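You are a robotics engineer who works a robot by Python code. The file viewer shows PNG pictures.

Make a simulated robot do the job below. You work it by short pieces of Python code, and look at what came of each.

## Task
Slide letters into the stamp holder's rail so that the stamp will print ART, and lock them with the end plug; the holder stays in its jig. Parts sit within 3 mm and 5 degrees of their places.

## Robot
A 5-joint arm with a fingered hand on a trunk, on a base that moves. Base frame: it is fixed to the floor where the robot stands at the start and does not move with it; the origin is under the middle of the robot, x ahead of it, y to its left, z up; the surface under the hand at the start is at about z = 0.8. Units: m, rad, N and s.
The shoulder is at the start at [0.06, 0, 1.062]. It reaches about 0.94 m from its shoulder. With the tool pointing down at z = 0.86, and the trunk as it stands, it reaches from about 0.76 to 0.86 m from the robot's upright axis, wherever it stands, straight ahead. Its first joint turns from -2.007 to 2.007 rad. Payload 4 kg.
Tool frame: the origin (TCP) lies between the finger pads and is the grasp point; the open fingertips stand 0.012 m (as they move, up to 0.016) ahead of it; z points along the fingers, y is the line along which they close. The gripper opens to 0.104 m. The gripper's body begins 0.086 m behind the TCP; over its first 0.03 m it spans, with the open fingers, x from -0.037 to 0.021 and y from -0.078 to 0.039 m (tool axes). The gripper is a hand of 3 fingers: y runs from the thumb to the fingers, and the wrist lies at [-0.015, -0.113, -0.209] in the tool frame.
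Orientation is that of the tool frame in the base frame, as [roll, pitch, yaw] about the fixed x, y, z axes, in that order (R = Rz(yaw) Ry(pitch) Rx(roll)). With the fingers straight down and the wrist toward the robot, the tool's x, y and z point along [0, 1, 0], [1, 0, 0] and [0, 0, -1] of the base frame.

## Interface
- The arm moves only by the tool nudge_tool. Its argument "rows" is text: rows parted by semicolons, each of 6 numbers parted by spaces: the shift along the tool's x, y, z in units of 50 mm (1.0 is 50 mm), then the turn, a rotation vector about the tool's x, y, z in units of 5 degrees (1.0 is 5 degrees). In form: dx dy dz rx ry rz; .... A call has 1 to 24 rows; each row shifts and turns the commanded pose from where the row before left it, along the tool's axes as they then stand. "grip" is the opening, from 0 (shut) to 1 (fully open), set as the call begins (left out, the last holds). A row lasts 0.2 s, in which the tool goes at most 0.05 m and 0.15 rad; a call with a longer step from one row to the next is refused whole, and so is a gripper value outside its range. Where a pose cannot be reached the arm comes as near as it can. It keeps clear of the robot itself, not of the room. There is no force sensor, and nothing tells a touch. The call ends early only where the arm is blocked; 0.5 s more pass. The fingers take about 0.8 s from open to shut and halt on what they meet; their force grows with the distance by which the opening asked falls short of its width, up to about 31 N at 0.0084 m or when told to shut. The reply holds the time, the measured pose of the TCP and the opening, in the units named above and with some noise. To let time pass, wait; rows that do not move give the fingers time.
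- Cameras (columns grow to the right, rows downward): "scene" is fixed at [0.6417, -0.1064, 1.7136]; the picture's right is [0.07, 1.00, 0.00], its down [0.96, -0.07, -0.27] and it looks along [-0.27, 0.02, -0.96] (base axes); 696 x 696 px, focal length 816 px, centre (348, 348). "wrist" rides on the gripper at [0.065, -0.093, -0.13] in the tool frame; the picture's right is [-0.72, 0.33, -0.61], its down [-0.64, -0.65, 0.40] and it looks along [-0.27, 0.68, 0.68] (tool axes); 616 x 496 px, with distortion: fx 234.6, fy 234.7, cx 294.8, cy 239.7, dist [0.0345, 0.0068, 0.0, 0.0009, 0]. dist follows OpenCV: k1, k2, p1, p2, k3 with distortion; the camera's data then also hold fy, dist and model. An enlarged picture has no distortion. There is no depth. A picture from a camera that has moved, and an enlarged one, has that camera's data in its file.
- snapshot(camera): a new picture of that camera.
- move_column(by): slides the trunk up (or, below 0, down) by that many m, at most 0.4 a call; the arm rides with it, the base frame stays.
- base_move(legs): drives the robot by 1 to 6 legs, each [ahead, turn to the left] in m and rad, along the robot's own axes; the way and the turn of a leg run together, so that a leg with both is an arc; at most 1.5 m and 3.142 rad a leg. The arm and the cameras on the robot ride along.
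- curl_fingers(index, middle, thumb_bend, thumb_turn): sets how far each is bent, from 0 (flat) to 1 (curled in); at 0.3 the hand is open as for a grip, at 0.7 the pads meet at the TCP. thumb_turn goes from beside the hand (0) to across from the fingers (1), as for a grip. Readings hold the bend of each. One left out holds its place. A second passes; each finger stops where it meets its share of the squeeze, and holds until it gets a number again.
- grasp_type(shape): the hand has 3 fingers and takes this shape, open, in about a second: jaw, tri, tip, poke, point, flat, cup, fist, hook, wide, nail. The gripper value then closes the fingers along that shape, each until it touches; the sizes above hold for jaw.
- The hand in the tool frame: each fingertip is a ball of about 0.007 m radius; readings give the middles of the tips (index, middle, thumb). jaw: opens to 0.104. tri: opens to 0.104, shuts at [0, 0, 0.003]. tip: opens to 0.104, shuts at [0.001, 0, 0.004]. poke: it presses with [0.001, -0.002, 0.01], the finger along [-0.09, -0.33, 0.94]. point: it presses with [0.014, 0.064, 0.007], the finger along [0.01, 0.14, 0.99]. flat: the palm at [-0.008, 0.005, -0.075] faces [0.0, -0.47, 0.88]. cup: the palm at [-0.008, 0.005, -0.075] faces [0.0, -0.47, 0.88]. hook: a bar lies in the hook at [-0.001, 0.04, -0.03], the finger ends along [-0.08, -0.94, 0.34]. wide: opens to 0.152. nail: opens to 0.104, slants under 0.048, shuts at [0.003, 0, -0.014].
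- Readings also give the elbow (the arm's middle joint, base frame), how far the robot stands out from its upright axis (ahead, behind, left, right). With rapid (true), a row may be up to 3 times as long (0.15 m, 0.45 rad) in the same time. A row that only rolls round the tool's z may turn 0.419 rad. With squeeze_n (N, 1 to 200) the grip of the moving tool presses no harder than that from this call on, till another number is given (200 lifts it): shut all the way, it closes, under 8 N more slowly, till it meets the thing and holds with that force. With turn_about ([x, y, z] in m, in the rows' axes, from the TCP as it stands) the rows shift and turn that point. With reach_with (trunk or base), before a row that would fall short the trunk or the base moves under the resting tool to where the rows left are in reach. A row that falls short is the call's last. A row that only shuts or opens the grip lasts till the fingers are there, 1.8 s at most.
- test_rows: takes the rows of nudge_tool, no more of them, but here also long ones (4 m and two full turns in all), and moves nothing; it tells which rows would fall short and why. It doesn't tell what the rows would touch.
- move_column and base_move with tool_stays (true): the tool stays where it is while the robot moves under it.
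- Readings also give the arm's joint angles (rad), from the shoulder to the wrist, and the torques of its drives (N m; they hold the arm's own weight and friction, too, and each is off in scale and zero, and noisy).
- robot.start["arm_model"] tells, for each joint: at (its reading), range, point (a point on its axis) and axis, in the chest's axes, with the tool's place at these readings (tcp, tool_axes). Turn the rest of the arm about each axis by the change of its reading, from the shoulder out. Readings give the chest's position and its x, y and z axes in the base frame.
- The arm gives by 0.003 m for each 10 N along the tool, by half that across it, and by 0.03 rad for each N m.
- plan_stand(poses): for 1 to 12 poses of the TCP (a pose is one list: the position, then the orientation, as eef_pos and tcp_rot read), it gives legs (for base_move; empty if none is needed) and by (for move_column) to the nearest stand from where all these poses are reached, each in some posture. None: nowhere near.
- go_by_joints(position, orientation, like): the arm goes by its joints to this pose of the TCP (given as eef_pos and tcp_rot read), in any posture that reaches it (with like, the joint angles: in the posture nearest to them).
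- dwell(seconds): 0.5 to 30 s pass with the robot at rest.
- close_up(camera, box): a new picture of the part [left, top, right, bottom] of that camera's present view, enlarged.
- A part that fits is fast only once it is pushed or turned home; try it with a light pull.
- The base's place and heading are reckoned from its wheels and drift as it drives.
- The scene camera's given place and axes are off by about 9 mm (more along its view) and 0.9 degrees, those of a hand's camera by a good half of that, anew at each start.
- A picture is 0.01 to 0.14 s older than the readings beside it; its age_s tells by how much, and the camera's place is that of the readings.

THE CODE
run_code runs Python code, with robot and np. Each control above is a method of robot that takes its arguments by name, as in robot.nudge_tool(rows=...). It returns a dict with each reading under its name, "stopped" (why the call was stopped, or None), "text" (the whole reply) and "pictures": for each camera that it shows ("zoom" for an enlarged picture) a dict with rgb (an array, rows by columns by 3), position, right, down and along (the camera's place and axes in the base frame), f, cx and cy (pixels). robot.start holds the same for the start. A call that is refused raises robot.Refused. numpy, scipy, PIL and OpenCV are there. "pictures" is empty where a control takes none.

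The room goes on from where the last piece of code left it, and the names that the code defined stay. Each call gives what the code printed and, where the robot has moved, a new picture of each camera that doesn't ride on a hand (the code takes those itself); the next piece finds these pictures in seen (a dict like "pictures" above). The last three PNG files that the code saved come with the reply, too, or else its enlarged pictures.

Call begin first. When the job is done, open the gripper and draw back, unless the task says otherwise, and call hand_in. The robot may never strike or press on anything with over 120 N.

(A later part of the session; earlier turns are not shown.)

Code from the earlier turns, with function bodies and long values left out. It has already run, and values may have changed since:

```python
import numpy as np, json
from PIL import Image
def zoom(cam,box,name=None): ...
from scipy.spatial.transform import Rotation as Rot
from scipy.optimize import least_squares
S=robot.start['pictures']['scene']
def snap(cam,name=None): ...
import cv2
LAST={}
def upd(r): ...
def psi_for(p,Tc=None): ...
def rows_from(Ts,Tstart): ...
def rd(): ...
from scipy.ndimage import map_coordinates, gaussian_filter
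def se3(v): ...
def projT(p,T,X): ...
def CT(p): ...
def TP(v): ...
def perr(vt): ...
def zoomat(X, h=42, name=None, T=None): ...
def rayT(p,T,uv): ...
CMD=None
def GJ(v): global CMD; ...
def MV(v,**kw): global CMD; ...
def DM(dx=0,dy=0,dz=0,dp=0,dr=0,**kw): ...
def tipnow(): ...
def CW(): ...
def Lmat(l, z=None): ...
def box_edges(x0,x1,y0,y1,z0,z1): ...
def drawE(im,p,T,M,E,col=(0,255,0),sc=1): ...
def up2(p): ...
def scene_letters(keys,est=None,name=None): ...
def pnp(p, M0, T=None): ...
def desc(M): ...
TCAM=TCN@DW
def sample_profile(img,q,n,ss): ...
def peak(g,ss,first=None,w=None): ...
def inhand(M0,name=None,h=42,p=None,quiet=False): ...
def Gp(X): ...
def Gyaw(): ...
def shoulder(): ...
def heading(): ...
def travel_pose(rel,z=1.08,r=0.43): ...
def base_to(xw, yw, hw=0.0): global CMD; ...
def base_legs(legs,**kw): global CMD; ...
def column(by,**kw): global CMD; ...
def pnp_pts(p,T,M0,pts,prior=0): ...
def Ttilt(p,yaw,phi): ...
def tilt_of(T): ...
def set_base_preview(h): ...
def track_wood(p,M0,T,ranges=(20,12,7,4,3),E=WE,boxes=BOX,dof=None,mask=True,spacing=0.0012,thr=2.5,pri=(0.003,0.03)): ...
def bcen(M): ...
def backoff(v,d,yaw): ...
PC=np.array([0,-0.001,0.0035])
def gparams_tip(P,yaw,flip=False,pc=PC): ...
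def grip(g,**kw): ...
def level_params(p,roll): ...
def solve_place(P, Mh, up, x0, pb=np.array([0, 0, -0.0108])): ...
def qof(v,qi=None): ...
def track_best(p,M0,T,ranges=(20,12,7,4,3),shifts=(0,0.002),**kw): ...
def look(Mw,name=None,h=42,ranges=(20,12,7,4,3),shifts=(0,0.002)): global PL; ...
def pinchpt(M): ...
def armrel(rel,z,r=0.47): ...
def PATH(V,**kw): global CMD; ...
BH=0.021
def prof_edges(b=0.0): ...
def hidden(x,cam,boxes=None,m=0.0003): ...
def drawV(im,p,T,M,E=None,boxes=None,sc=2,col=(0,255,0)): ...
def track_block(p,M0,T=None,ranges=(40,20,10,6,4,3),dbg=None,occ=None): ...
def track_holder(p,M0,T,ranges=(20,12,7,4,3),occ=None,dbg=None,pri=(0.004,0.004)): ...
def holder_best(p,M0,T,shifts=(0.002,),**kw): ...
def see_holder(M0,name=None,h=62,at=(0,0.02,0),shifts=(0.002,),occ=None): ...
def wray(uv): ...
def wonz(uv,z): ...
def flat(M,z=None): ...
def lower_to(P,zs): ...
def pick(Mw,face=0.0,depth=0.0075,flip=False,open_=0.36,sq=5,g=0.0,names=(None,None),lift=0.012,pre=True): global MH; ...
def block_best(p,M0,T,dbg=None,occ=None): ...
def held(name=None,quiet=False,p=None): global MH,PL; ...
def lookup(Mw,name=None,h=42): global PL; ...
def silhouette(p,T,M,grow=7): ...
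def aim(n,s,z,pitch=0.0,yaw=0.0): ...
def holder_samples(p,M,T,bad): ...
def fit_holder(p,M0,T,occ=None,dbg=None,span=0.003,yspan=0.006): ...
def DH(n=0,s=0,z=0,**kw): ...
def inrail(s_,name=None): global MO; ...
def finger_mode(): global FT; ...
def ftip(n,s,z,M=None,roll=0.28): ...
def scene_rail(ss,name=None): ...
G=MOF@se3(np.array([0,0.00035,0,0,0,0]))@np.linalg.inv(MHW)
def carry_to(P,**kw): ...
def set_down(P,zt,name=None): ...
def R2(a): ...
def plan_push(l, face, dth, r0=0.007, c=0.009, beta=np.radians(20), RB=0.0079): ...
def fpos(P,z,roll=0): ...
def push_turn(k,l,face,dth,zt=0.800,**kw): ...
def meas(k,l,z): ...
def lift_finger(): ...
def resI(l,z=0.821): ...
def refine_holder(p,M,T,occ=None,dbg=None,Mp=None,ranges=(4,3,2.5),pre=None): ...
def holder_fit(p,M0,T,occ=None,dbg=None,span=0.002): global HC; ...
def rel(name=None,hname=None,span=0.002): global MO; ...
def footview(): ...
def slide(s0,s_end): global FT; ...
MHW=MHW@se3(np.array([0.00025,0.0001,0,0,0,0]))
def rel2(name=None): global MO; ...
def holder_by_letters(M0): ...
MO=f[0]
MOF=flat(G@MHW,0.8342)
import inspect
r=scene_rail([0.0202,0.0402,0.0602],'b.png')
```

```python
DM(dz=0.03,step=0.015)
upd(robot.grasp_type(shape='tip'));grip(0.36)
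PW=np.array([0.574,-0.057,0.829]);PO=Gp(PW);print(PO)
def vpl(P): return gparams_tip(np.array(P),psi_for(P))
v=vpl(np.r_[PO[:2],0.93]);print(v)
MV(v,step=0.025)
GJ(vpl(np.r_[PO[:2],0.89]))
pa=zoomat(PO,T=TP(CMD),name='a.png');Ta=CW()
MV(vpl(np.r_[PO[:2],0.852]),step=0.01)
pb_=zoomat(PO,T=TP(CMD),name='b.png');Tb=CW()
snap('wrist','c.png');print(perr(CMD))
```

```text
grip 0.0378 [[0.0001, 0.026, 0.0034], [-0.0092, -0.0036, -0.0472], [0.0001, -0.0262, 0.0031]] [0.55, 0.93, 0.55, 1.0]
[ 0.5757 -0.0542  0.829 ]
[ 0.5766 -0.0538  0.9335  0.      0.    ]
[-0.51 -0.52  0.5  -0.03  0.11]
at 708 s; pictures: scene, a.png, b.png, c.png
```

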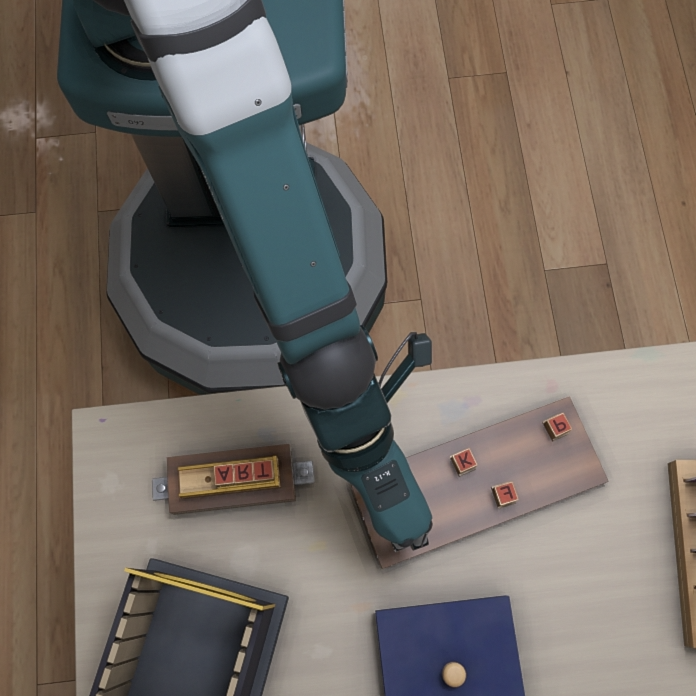

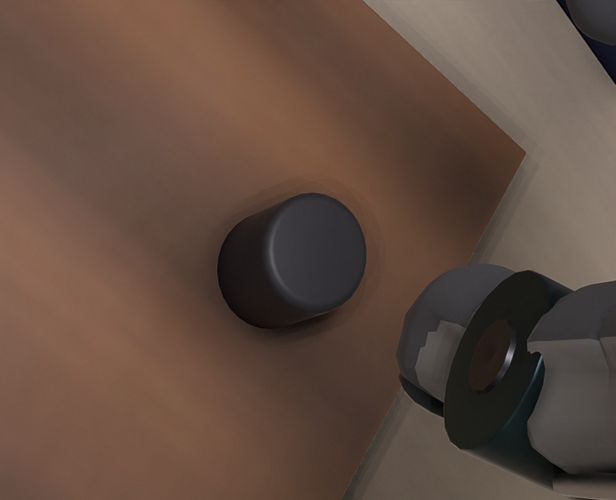

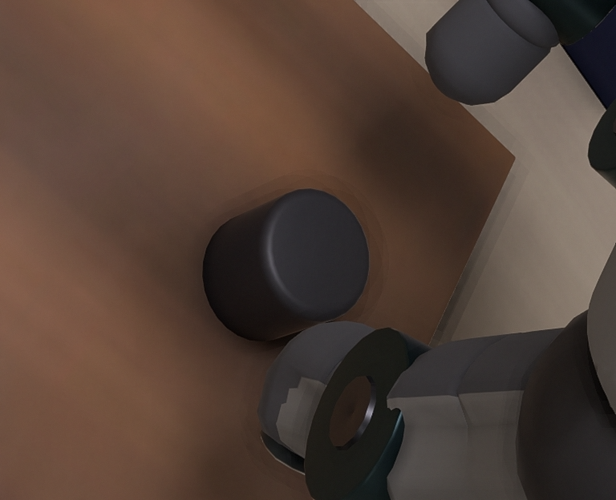

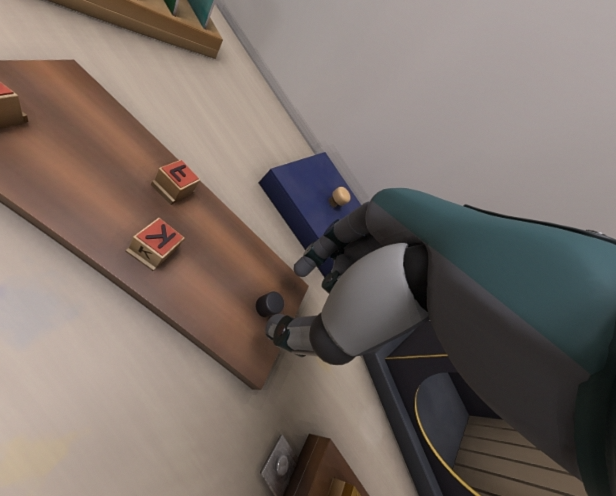

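```python
from scipy.spatial import ConvexHull
def plug_pts(r,H,fl=0.0015):
    a=np.linspace(0,2*np.pi,72,endpoint=False);P=[]
    for ph in np.linspace(0,np.pi/2,5):
        rr=r-fl+fl*np.cos(ph)
        P.append(np.c_[rr*np.cos(a),rr*np.sin(a),np.full(72,H-fl+fl*np.sin(ph))]);P.append(np.c_[rr*np.cos(a),rr*np.sin(a),np.full(72,fl-fl*np.sin(ph))])
    return np.vstack(P)
def outline(p,T,M,P):
    U=projT(p,T,P@M[:3,:3].T+M[:3,3]);h=ConvexHull(U);return U[h.vertices]
def resample(U,n=90):
    V=np.vstack([U,U[:1]]);L=np.r_[0,np.cumsum(np.linalg.norm(np.diff(V,axis=0),axis=1))];t=np.linspace(0,L[-1],n,endpoint=False)
    f=lambda t:np.c_[np.interp(t%L[-1],L,V[:,0]),np.interp(t%L[-1],L,V[:,1])]
    Q=f(t);d=f(t+3)-f(t-3);d/=np.linalg.norm(d,axis=1)[:,None];N=np.c_[d[:,1],-d[:,0]];N*=np.sign(((Q-Q.mean(0))*N).sum(1))[:,None];return Q,N
def sdist(U,Q):
    E=np.roll(U,-1,0)-U;N=np.c_[E[:,1],-E[:,0]];N/=np.linalg.norm(N,axis=1)[:,None]+1e-12;N*=np.sign(((U-U.mean(0))*N).sum(1))[:,None]
    return (Q@N.T-(U*N).sum(1)).max(1)
def plug_edges(p,U,R_,thr=2.0):
    f=gaussian_filter(p['rgb'].astype(float),(0.7,0.7,0));sig=f[...,0]-f[...,2];ss=np.arange(-R_,R_+.01,0.25);out=[]
    for q,n in zip(*resample(U)):
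        k=peak(np.gradient(sample_profile(sig,q,n,ss))*4,ss,first=0.7)
        if k is not None and k[1]>thr: out.append(q+n*k[0])
    return np.array(out)
views=[(pa,Ta),(pb_,Tb)]
x=np.r_[PO[:2],0.814,0.0095,0.015,0.0015]
for R_ in (22,14,8,4,3):
    Qs=[plug_edges(p,outline(p,T,se3(np.r_[x[:3],0,0,0]),plug_pts(*x[3:])),R_) for p,T in views]
    def res(x):
        r=np.concatenate([sdist(outline(p,T,se3(np.r_[x[:3],0,0,0]),plug_pts(*x[3:])),Q) for (p,T),Q in zip(views,Qs)])
        return np.r_[r/(1+(r/(R_/4))**2)**0.25,(x[2]-0.814)/0.0003,(x[5]-0.0015)/0.001]
    s=least_squares(res,x,x_scale=1e-3);x=s.x;print(np.round(x*1000,2),[len(Q) for Q in Qs],np.median(abs(s.fun)))
ims=[]
for (p,T),Q in zip(views,Qs):
    im=up2(p);U=outline(p,T,se3(np.r_[x[:3],0,0,0]),plug_pts(*x[3:]));cv2.polylines(im,[np.int32(U*2)],True,(0,255,0),1)
    for q in Q: cv2.circle(im,tuple(np.int32(q*2)),2,(255,255,0),-1)
    ims.append(im[300:750,350:800])
Image.fromarray(np.hstack(ims)).save('a.png');xp=x.copy()
```

```text
[576.64 -55.1  813.91   8.85  16.01   0.67] [79, 80] 0.4058282710529218
[576.68 -55.11 813.96   8.86  15.83   0.55] [79, 79] 0.464313595029946
[576.66 -55.12 813.93   8.88  15.92   0.65] [78, 80] 0.44211742247134467
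[576.64 -55.11 813.91   8.88  16.05   0.75] [80, 79] 0.4651688785504102
[576.6  -55.11 813.93   8.9   16.1    0.85] [79, 78] 0.41847126768953136
at 708 s; pictures: a.png
```

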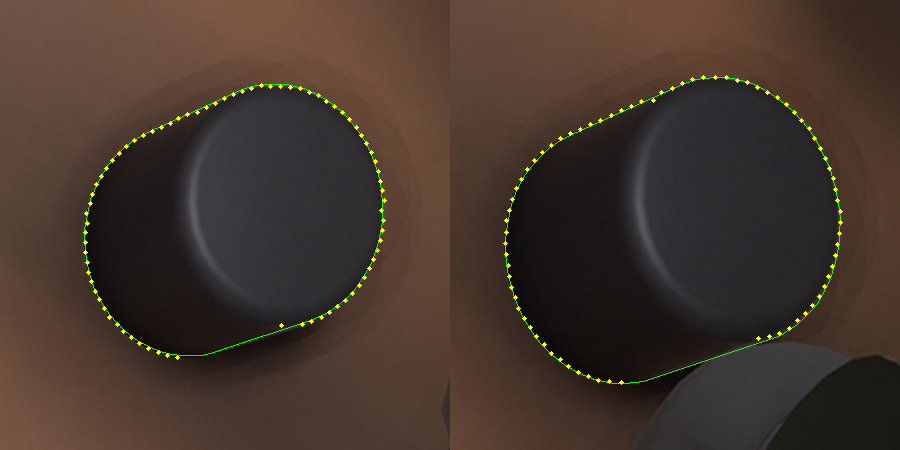

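```python
PP_=plug_pts(0.0089,0.016,0.001)
MP=se3(np.r_[xp[:3],0,0,0])
def plug_fit(p,T,M,free=(0,1,2),Rs=(14,8,4,3),name=None,wz=None):
    for R_ in Rs:
        Q=plug_edges(p,outline(p,T,M,PP_),R_)
        def mk(y):
            x=np.zeros(6);x[list(free)]=y;return M@se3(x)
        def res(y):
            r=sdist(outline(p,T,mk(y),PP_),Q);return r/(1+(r/(R_/5))**2)**0.35
        s=least_squares(res,np.zeros(len(free)),x_scale=1e-3);M=mk(s.x)
    if name:
        im=up2(p);cv2.polylines(im,[np.int32(outline(p,T,M,PP_)*2)],True,(0,255,0),1)
        for q in Q: cv2.circle(im,tuple(np.int32(q*2)),2,(255,255,0),-1)
        Image.fromarray(im).save(name)
    return M,len(Q),round(float(np.median(abs(s.fun))),2)
MV(vpl(np.r_[xp[:2],0.845]),grip=0.32)
MV(vpl(np.r_[xp[:2],0.8252]),step=0.004);print(perr(CMD))
p=zoomat(MP[:3,3]+[0,0,0.008],T=TP(CMD))
f=plug_fit(p,CW(),MP,free=(0,1),name='a.png');print(desc(f[0]),f[1:])
f3=plug_fit(p,CW(),MP,free=(0,1,2));print(desc(f3[0]),f3[1:])
print('pinch in plug',np.round((np.linalg.inv(f[0])@TP(CMD)@np.r_[PC,1])[:3]*1000,2));print(rd()['fingertips'])
```

```text
[ 0.07 -0.26  0.   -0.03  0.09]
(array([575.91, -56.11, 813.93]), array([0., 0., 0.])) (75, 0.38)
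(array([574.54, -55.75, 815.44]), array([0., 0., 0.])) (74, 0.28)
pinch in plug [ 0.69  1.   11.27]
[[0.0, 0.0244, 0.0041], [-0.009, -0.0041, -0.0462], [0.0004, -0.0244, 0.0035]]
at 710 s; pictures: scene, a.png
```

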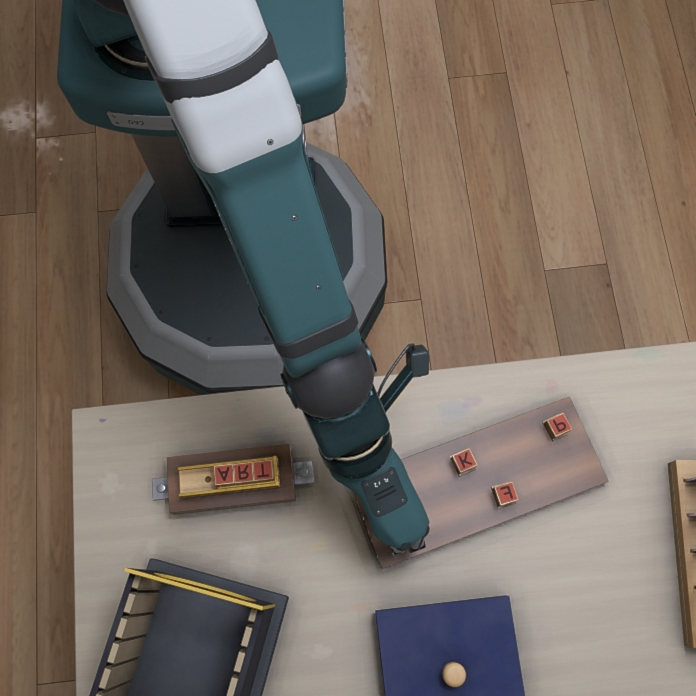

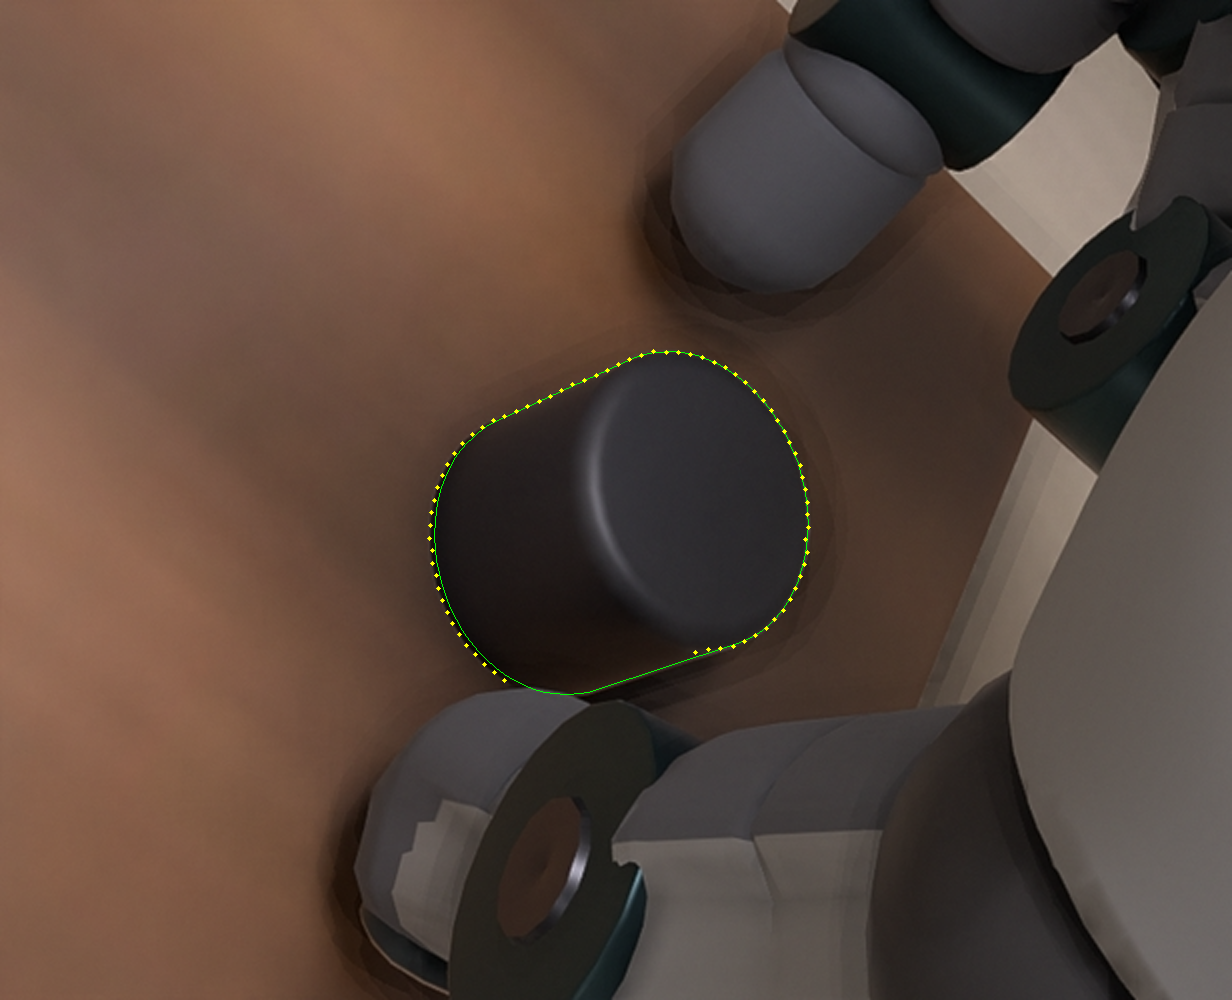

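```python
DM(dx=-0.0007,dy=-0.0009)
p=zoomat(MP[:3,3]+[0,0,0.008],T=TP(CMD))
f=plug_fit(p,CW(),MP,free=(0,1));print('pinch in plug',np.round((np.linalg.inv(f[0])@TP(CMD)@np.r_[PC,1])[:3]*1000,2),f[1:])
MPH=np.linalg.inv(TP(CMD))@f[0]
grip(0.14,squeeze_n=12)
def plug_held(name=None,free=(0,1,2)):
    global MPH,PL
    PL=zoomat((MPH@[0,0,0.004,1])[:3],T=np.eye(4));f=plug_fit(PL,TCAM,MPH,free=free,name=name,Rs=(8,4,3));print('in hand',desc(f[0]),f[1:]);return f[0]
M1=plug_held('a.png')
DM(dz=0.004,step=0.0015);print(perr(CMD),LAST['gripper_width'])
M2=plug_held('b.png')
```

```text
pinch in plug [-0.49 -0.16 11.27] (72, 0.46)
grip 0.0148 [[0.0013, 0.0134, 0.004], [-0.0092, -0.0031, -0.0556], [0.0, -0.0158, 0.0026]] [0.65, 0.99, 0.63, 1.0]
in hand (array([ 0.8 , -2.51, 12.97]), array([180.  ,   0.  , 111.94])) (48, 0.34)
[ 0.57  0.54 -0.7  -0.03  0.09] 0.0135
in hand (array([-1.41,  0.46, 16.84]), array([180.  ,   0.  , 111.94])) (37, 0.35)
at 714 s; pictures: scene, a.png, b.png
```

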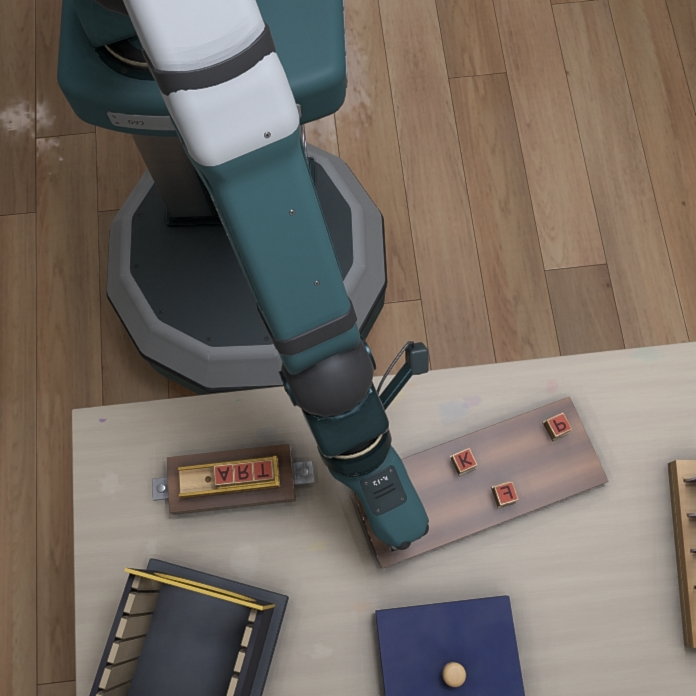

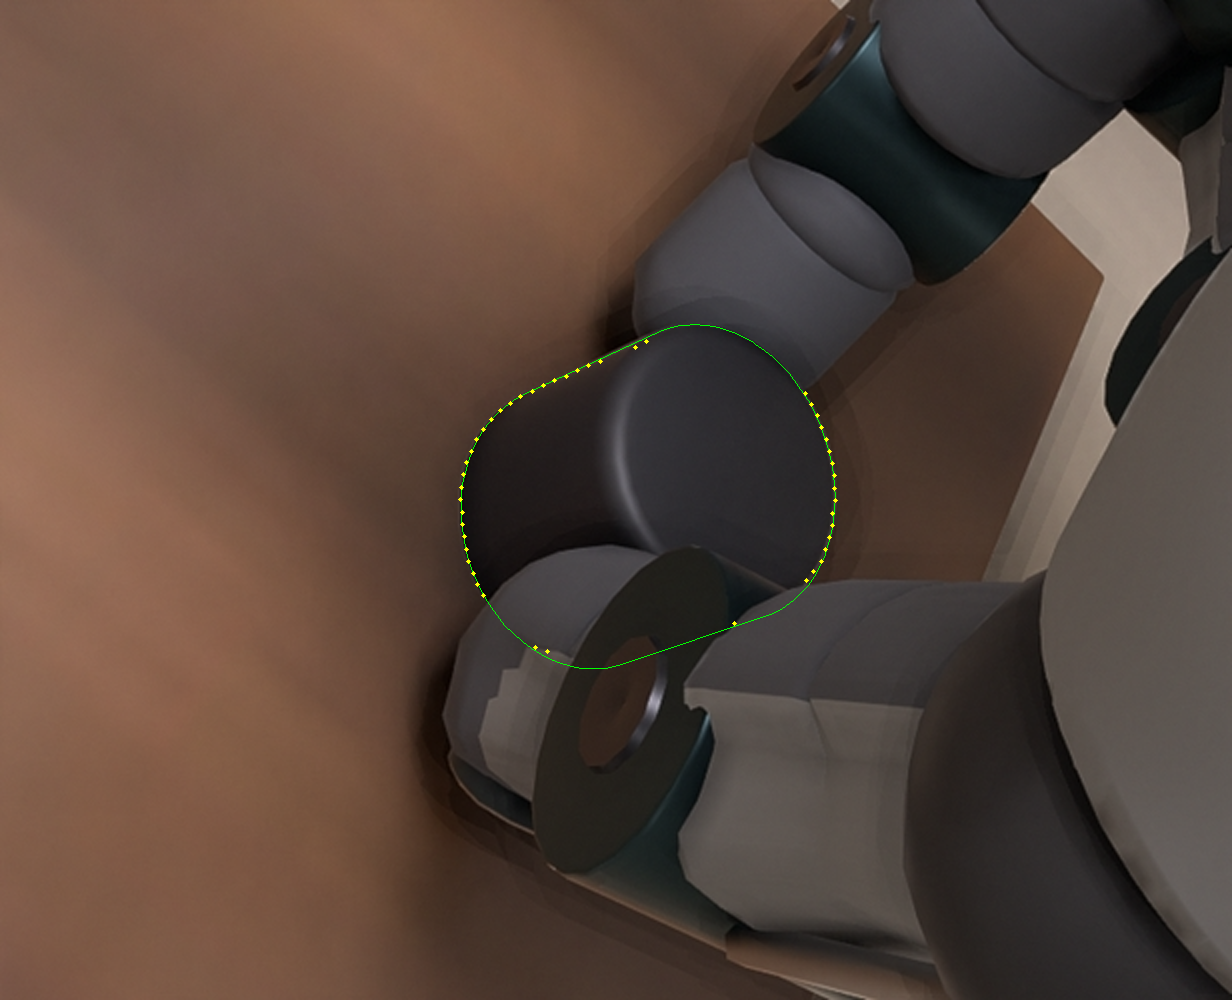

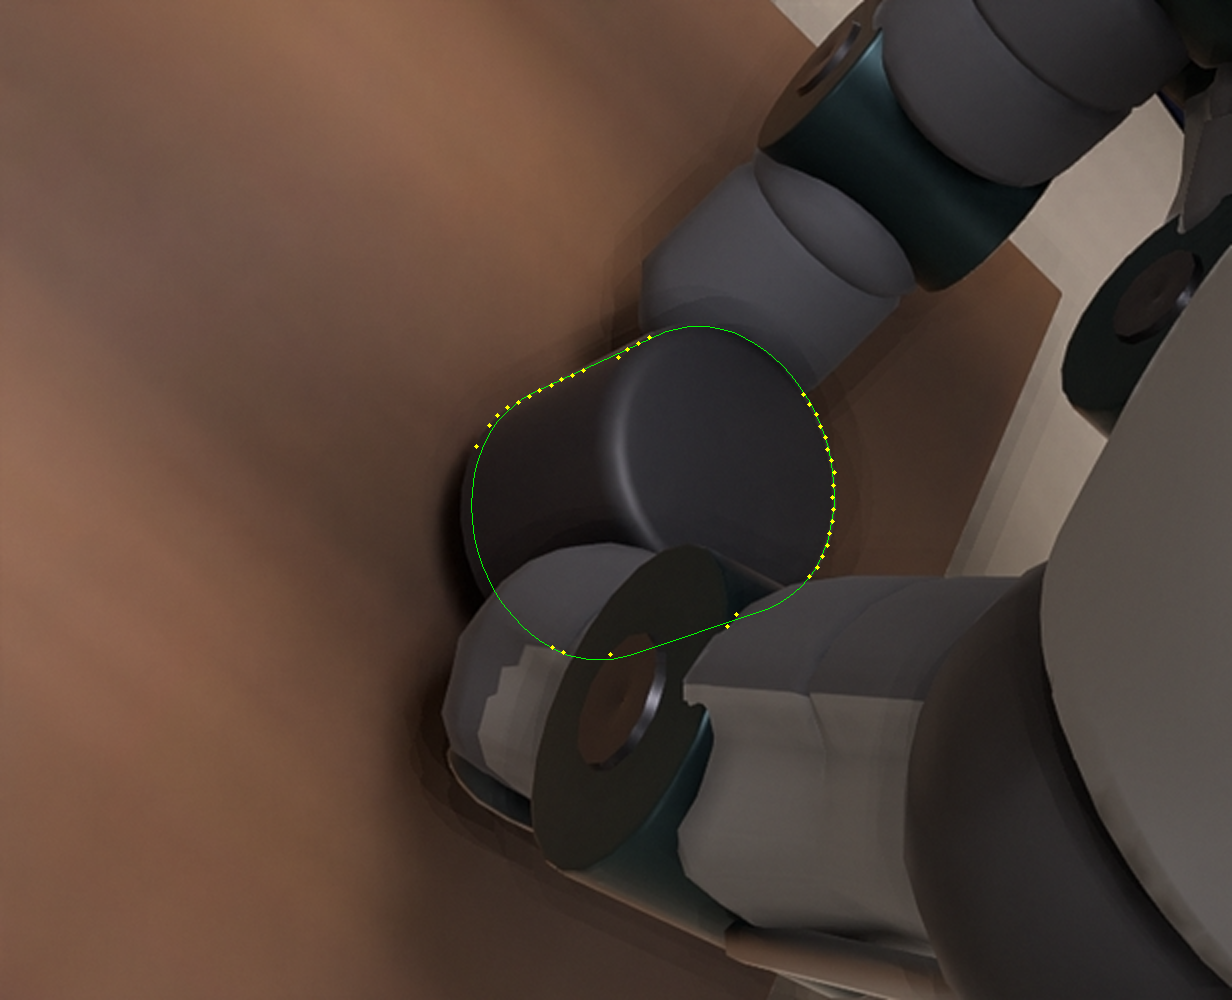

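```python
DM(dz=0.008,step=0.0015);print(perr(CMD),LAST['gripper_width'])
zoomat((MPH@[0,0,0.004,1])[:3],T=np.eye(4),name='a.png')
DM(dz=0.018,step=0.002);print(perr(CMD),LAST['gripper_width'])
M2=plug_held('b.png')
zoomat((MPH@[0,0,-0.02,1])[:3],T=np.eye(4),name='c.png')
```

```text
[ 0.27 -0.26  0.2  -0.03  0.02] 0.0148
[-0.43 -0.06 -1.3  -0.03  0.06] 0.0124
in hand (array([ 0.65, -3.15, 13.65]), array([180.  ,   0.  , 111.94])) (48, 0.32)
at 718 s; pictures: scene, a.png, b.png, c.png
```

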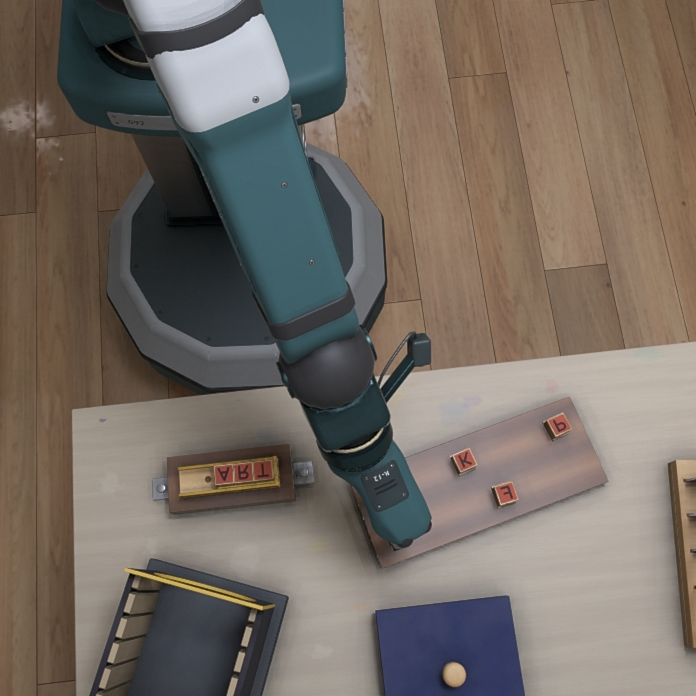

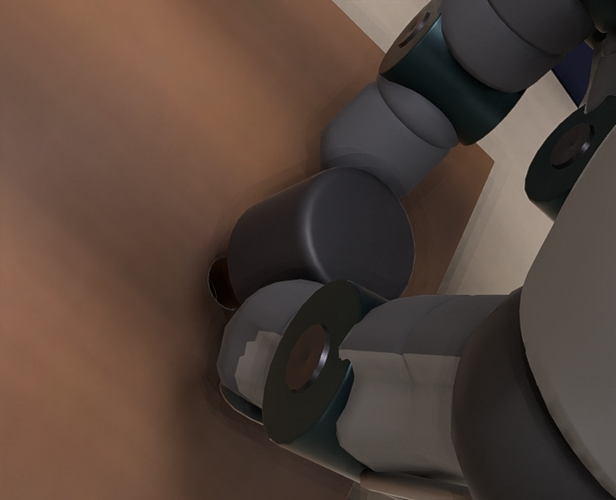

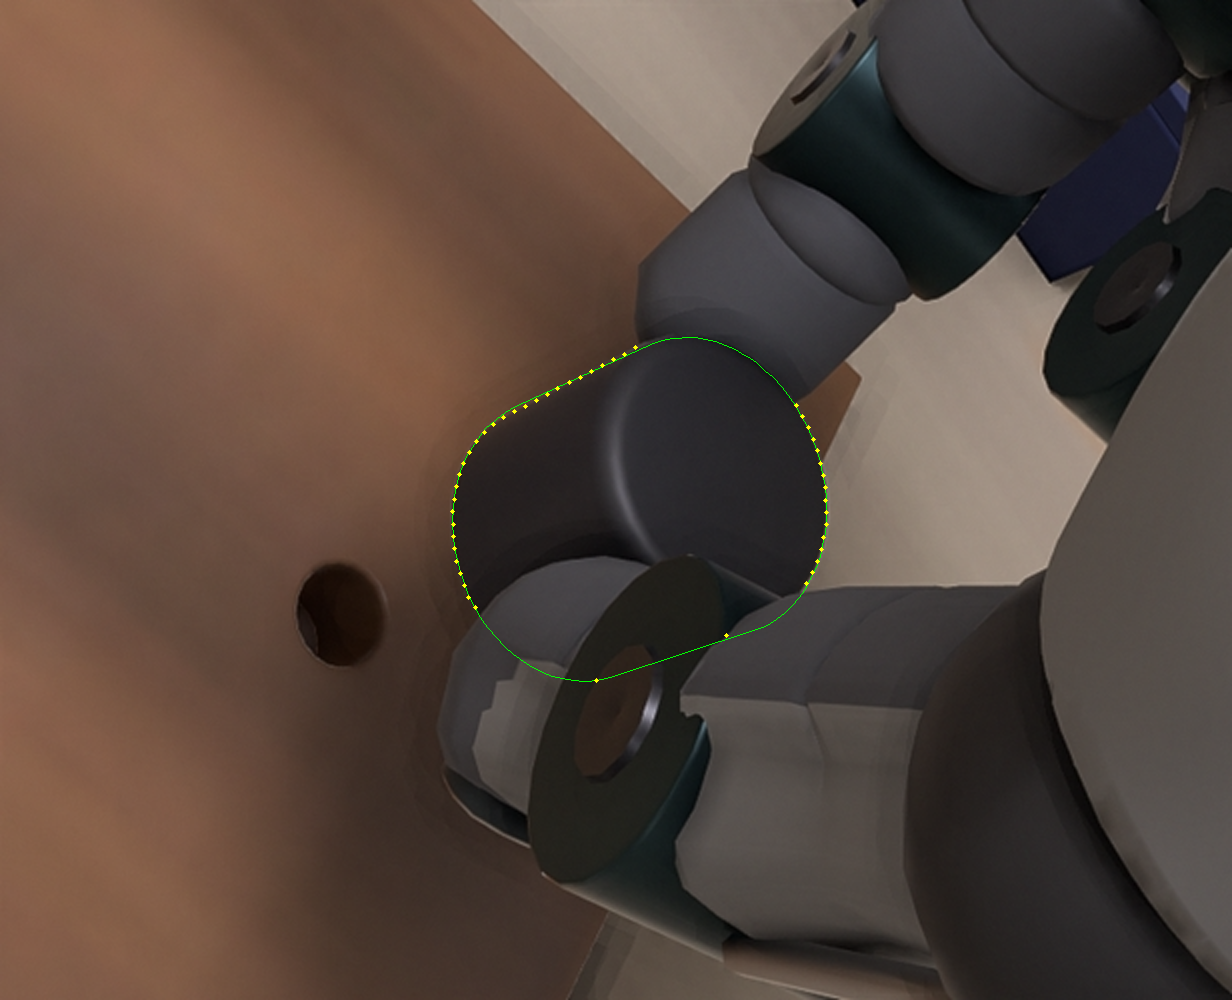

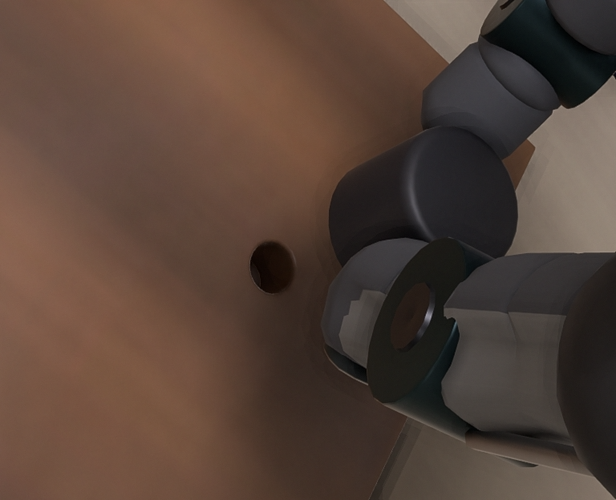

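```python
PL30=PL;T30=TP(CMD)
ft=np.mean([rd()['fingertips'] for i in range(8)],0);print(np.round(ft*1000,2))
DM(dz=0.12,step=0.012)
vs=np.array([0.63,-0.10,1.0,-1.2,0.0])
Ts_=[TP(CMD+(vs-CMD)*t) for t in np.linspace(0,1,21)]
print(robot.test_rows(rows=rows_from(Ts_[1:],Ts_[0]))['text'][:400])
```

```text
[[ -0.1  13.4   5.2]
 [ -8.3  -3.8 -48.9]
 [  0.4 -17.5   3.2]]
every row is in reach
fingertips at the last pose, as now bent (base frame): [[0.639, -0.097, 1.01], [0.587, -0.121, 1.014], [0.627, -0.101, 0.983]]
at 724 s; pictures: scene
```

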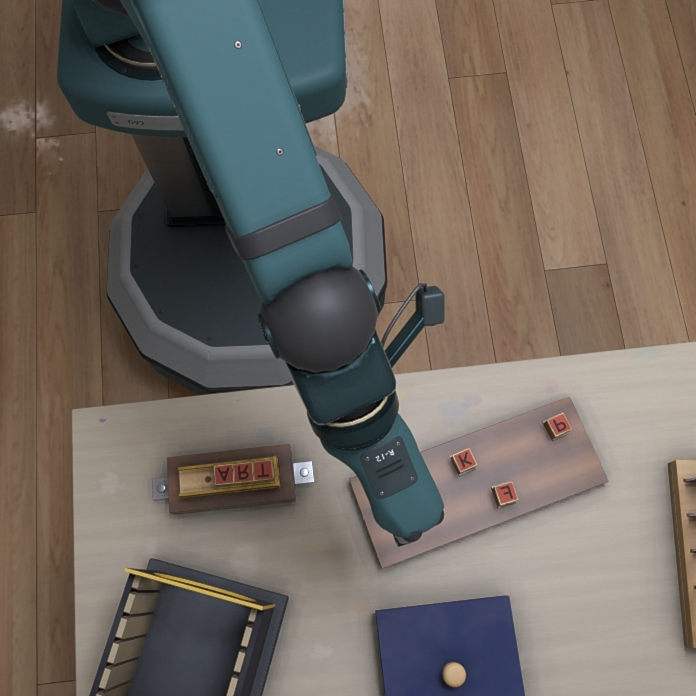

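```python
vup=CMD.copy()
MV(vs,step=0.01,astep=0.06);print(perr(CMD),LAST['gripper_width'])
X=(np.linalg.inv(G)@TP(CMD)@[0,-0.002,0.012,1])[:3];c=projT(S,CT(S),X)[0];print(c)
psd=zoom('scene',[int(c[0])-40,int(c[1])-40,int(c[0])+40,int(c[1])+40],'a.png');Tsd=TP(CMD)
M2=plug_held('b.png')
```

```text
[-0.1  -2.2  -0.2   0.02 -0.09] 0.0124
[354.3935 576.6311]
in hand (array([ 0.68, -2.99, 13.86]), array([180.  ,   0.  , 111.94])) (33, 0.31)
at 729 s; pictures: scene, a.png, b.png
```

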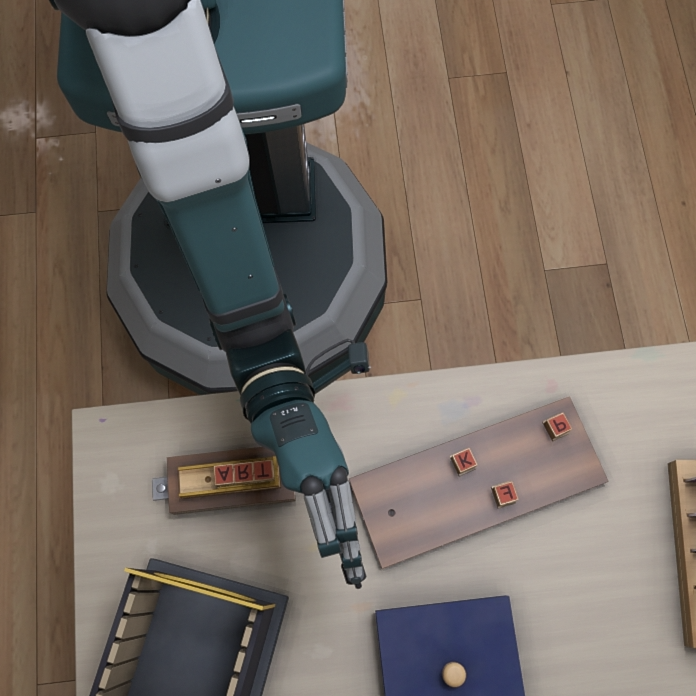

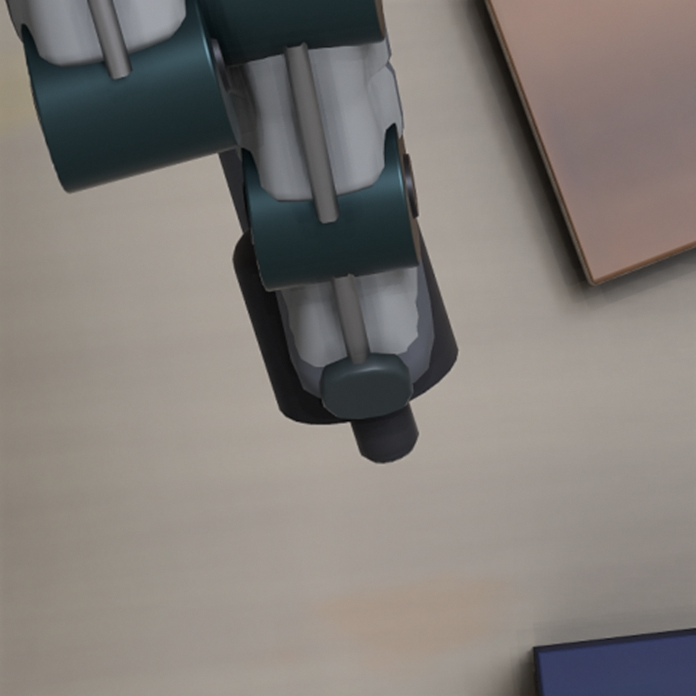

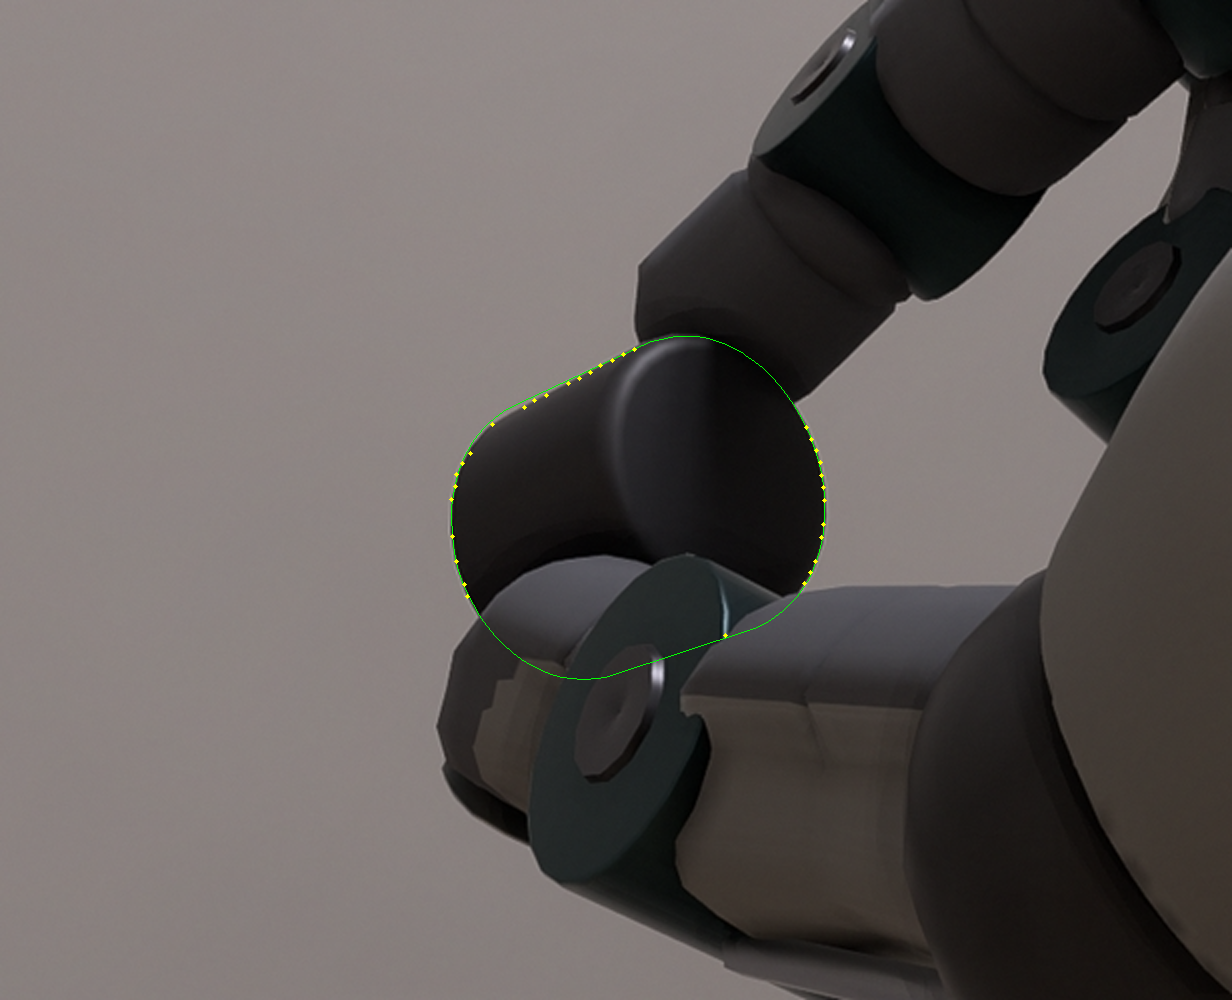

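```python
Tsc=np.linalg.inv(Tsd)@G@CT(psd)   # scene camera in the tool frame
def edges_lum(p,U,R_,thr=6,n=120):
    f=gaussian_filter(p['rgb'].astype(float).mean(2),0.7);ss=np.arange(-R_,R_+.01,0.25);out=[]
    for q,nn in zip(*resample(U,n)):
        pr=sample_profile(f,q,nn,ss);k=peak(np.gradient(pr)*4,ss,first=0.9)
        if k is not None and k[1]>thr:
            a_,b_=sample_profile(f,q+nn*k[0],nn,np.array([-3.5,3.5]))
            if a_<55 and b_>105: out.append(q+nn*k[0])
    return np.array(out)
def pin_pts(r,L,fl=0.0007):
    P=plug_pts(r,L+0.004,fl);P[:,2]-=L;return P
Mi=M2.copy();Mi[:3,3]=[-0.0003,-0.0019,0.0156]
# unknowns: tool xyz shift, two tilts, scene image offset (2), pin r, pin L, knob r, H
def build(y):
    M=Mi.copy();M[:3,:3]=Rot.from_rotvec([y[3],y[4],0]).as_matrix()@M[:3,:3];M[:3,3]+=y[:3];return M
y=np.r_[0,0,0,0,0,0,0,0.003,0.0065,0.009,0.016]
U=outline(psd,Tsc,Mi,plug_pts(0.009,0.016,0.001));print(U.mean(0));y[5:7]=np.array([345,318])-U.mean(0)
for R_ in (16,10,5,3):
    M=build(y);Pk=plug_pts(y[9],y[10],0.001)
    Qk=edges_lum(psd,outline(psd,Tsc,M,Pk)+y[5:7],R_);Qp=edges_lum(psd,outline(psd,Tsc,M,pin_pts(y[7],y[8]))+y[5:7],R_,n=60);Qw=edges_lum(PL,outline(PL,TCAM,M,Pk),R_)
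    Uk=outline(psd,Tsc,M,Pk)+y[5:7];Qp=Qp[sdist(Uk,Qp)>8];Qk=Qk[sdist(outline(psd,Tsc,M,pin_pts(y[7],y[8]))+y[5:7],Qk)>10]
    def res(y):
        M=build(y);Pk=plug_pts(y[9],y[10],0.001)
        r=np.r_[sdist(outline(psd,Tsc,M,Pk)+y[5:7],Qk),sdist(outline(psd,Tsc,M,pin_pts(y[7],y[8]))+y[5:7],Qp),sdist(outline(PL,TCAM,M,Pk),Qw)]
        return np.r_[r/(1+(r/(R_/5))**2)**0.3,y[3:5]/0.05,y[:3]/0.002,(y[10]-0.016)/0.0003]
    s=least_squares(res,y,x_scale=[1e-3]*3+[.02,.02,1,1]+[1e-3]*4);y=s.x
print('pos',build(y)[:3,3]*1000,'tilt',np.degrees(y[3:5]),'off',y[5:7],'pin r,L knob r,H',y[7:]*1000,len(Qk),len(Qp),len(Qw),np.median(abs(s.fun)))
M=build(y);Pk=plug_pts(y[9],y[10],0.001);im=up2(psd)
for U in (outline(psd,Tsc,M,Pk),outline(psd,Tsc,M,pin_pts(y[7],y[8]))): cv2.polylines(im,[np.int32((U+y[5:7])*2)],True,(0,255,0),1)
for q in np.vstack([Qk,Qp]): cv2.circle(im,tuple(np.int32(q*2)),2,(255,255,0),-1)
i2=up2(PL);cv2.polylines(i2,[np.int32(outline(PL,TCAM,M,Pk)*2)],True,(0,255,0),1)
for q in Qw: cv2.circle(i2,tuple(np.int32(q*2)),2,(255,255,0),-1)
Image.fromarray(np.hstack([im[400:1000,400:1000],i2[200:800,350:950]])).save('a.png');yP=y.copy()
```

```text
[333.8996 311.7142]
pos [-0.0978 -2.2618 15.2599] tilt [ 0.3089 -0.8673] off [ 9.3971 -1.5068] pin r,L knob r,H [ 2.9279  7.069   8.9696 16.2708] 58 21 44 0.17022362076341807
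at 729 s; pictures: a.png
```

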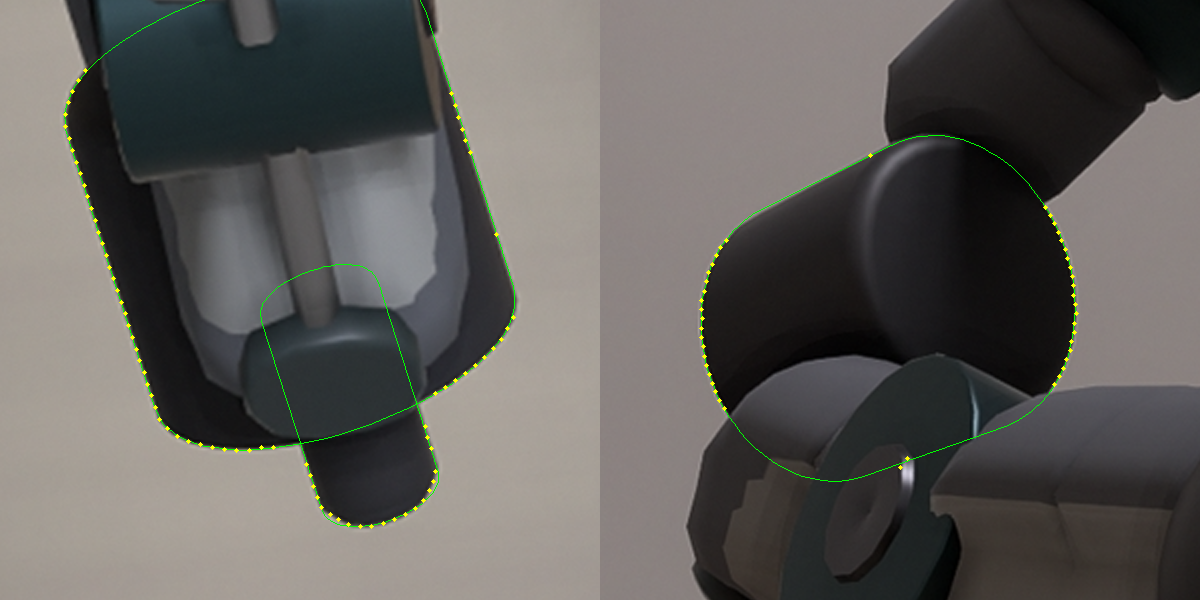

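```python
MPH=build(yP);PP_=plug_pts(0.009,0.0162,0.001)
MV(np.array([0.56,-0.08,0.96,0,0]),step=0.01,astep=0.06)
sA3=scene_rail([0.0202,0.0402,0.0602])
c=projT(S,CT(S),MHW[:3,3])[0];print(c)
ph=zoom('scene',[int(c[0])-30,int(c[1])-30,int(c[0])+30,int(c[1])+30]);Tph=CT(ph)
im=up2(ph);a=np.linspace(0,2*np.pi,60)
for r_,z_,col in((0.0036,0,(0,255,0)),):
    U=projT(ph,Tph,np.c_[r_*np.cos(a),r_*np.sin(a),np.full(60,z_)]@MHW[:3,:3].T+MHW[:3,3])
    for u in U[::3]: cv2.circle(im,tuple(np.int32(u*2)),1,col,-1)
Image.fromarray(im[500:900,500:900]).resize((800,800),Image.BICUBIC).save('a.png')
```

```text
letter n,s [-0.17 20.09] yaw 0.03 0.12
  letter n,s [ 0.11 40.15] yaw 0.11 0.14
  letter n,s [ 0.06 60.22] yaw 0.03 0.22
[208.1069 479.2748]
at 734 s; pictures: scene, a.png
```

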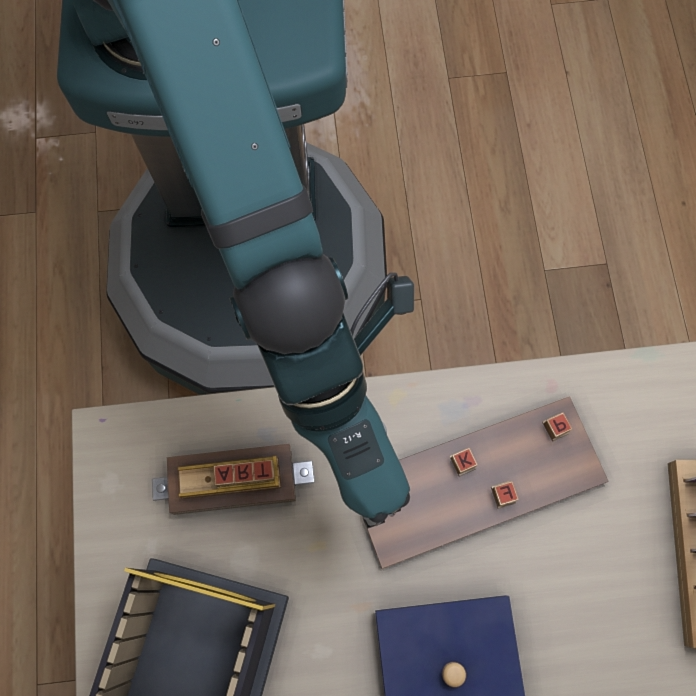

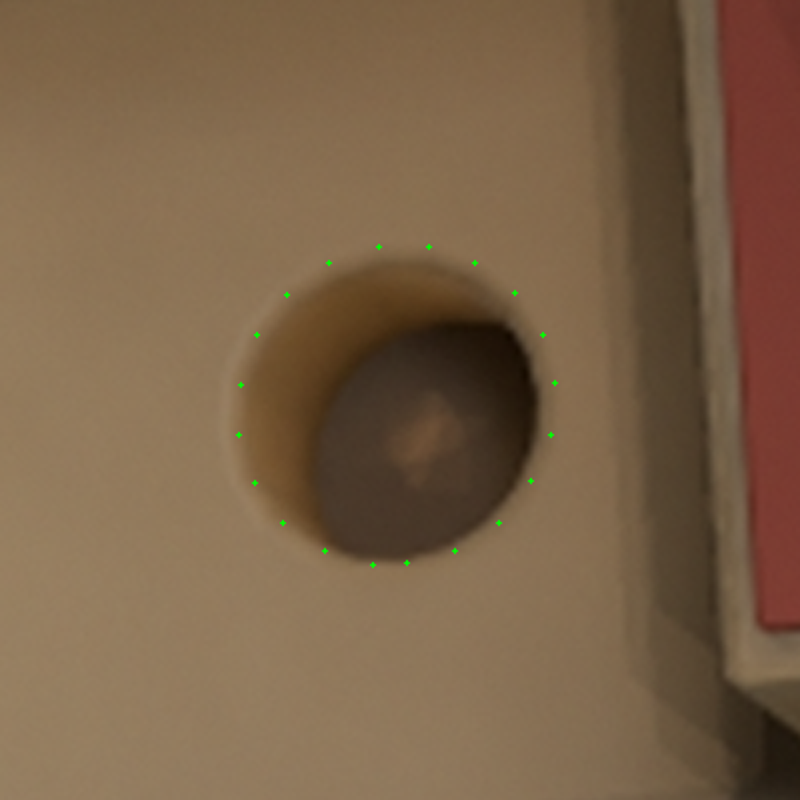

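```python
LM=[se3(np.array([0.00004,0.06022,BH,0,0,0.0015])),se3(np.array([0.0001,0.04015,BH,0,0,0.0015])),se3(np.array([-0.00018,0.0201,BH,0,0,0]))]
HOLE=np.array([0.0001,-0.00015,0])
def plug_goal(n,s,z): return solve_place((MO@[n,s,z,1])[:3],MPH,np.array([0,0,1.]),CMD[3:],pb=np.array([0,0,0.]))
v=plug_goal(0,-0.002,0.07);print(v)
MV(np.r_[v[:2],0.945,v[3:]],step=0.015)
GJ(v)
MV(plug_goal(0,-0.002,0.034),step=0.006)
def plug_rel(name=None,hold=True):
    global MO,PL
    M,n_,e_=holder_by_letters(MO);MO=M
    PL=zoomat((MPH@[0,0,0.0,1])[:3],T=np.eye(4));Tc=CW();Mp=TP(CMD)@MPH
    R=np.linalg.inv(MO)@Mp;tip=(R@[0,0,-0.007,1])[:3]
    print('holder',*desc(MO),n_,e_,'| plug base',np.round(R[:3,3]*1000,2),'pin tip',np.round((tip-HOLE)*1000,2),'w',LAST['gripper_width'])
    if name:
        im=up2(PL);cv2.polylines(im,[np.int32(outline(PL,TCAM,MPH,PP_)*2)],True,(0,255,0),1)
        a=np.linspace(0,2*np.pi,25)
        for u in projT(PL,Tc,(np.c_[0.0035*np.cos(a),0.0035*np.sin(a),0*a]+HOLE)@MO[:3,:3].T+MO[:3,3]): cv2.circle(im,tuple(np.int32(u*2)),1,(0,255,255),-1)
        Image.fromarray(im).save(name)
    return R
R=plug_rel('a.png');print(perr(CMD))
```

```text
[ 0.5346 -0.2488  0.9193 -0.0055  0.025 ]
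holder [ 532.22 -246.42  834.34] [ 0.07 -0.14  2.88] 240 0.17 | plug base [ 0.28 -2.22 33.73] pin tip [ 0.16 -2.08 26.73] w 0.0125
[ 0.79 -0.32  0.96 -0.06 -0.4 ]
at 740 s; pictures: scene, a.png
```

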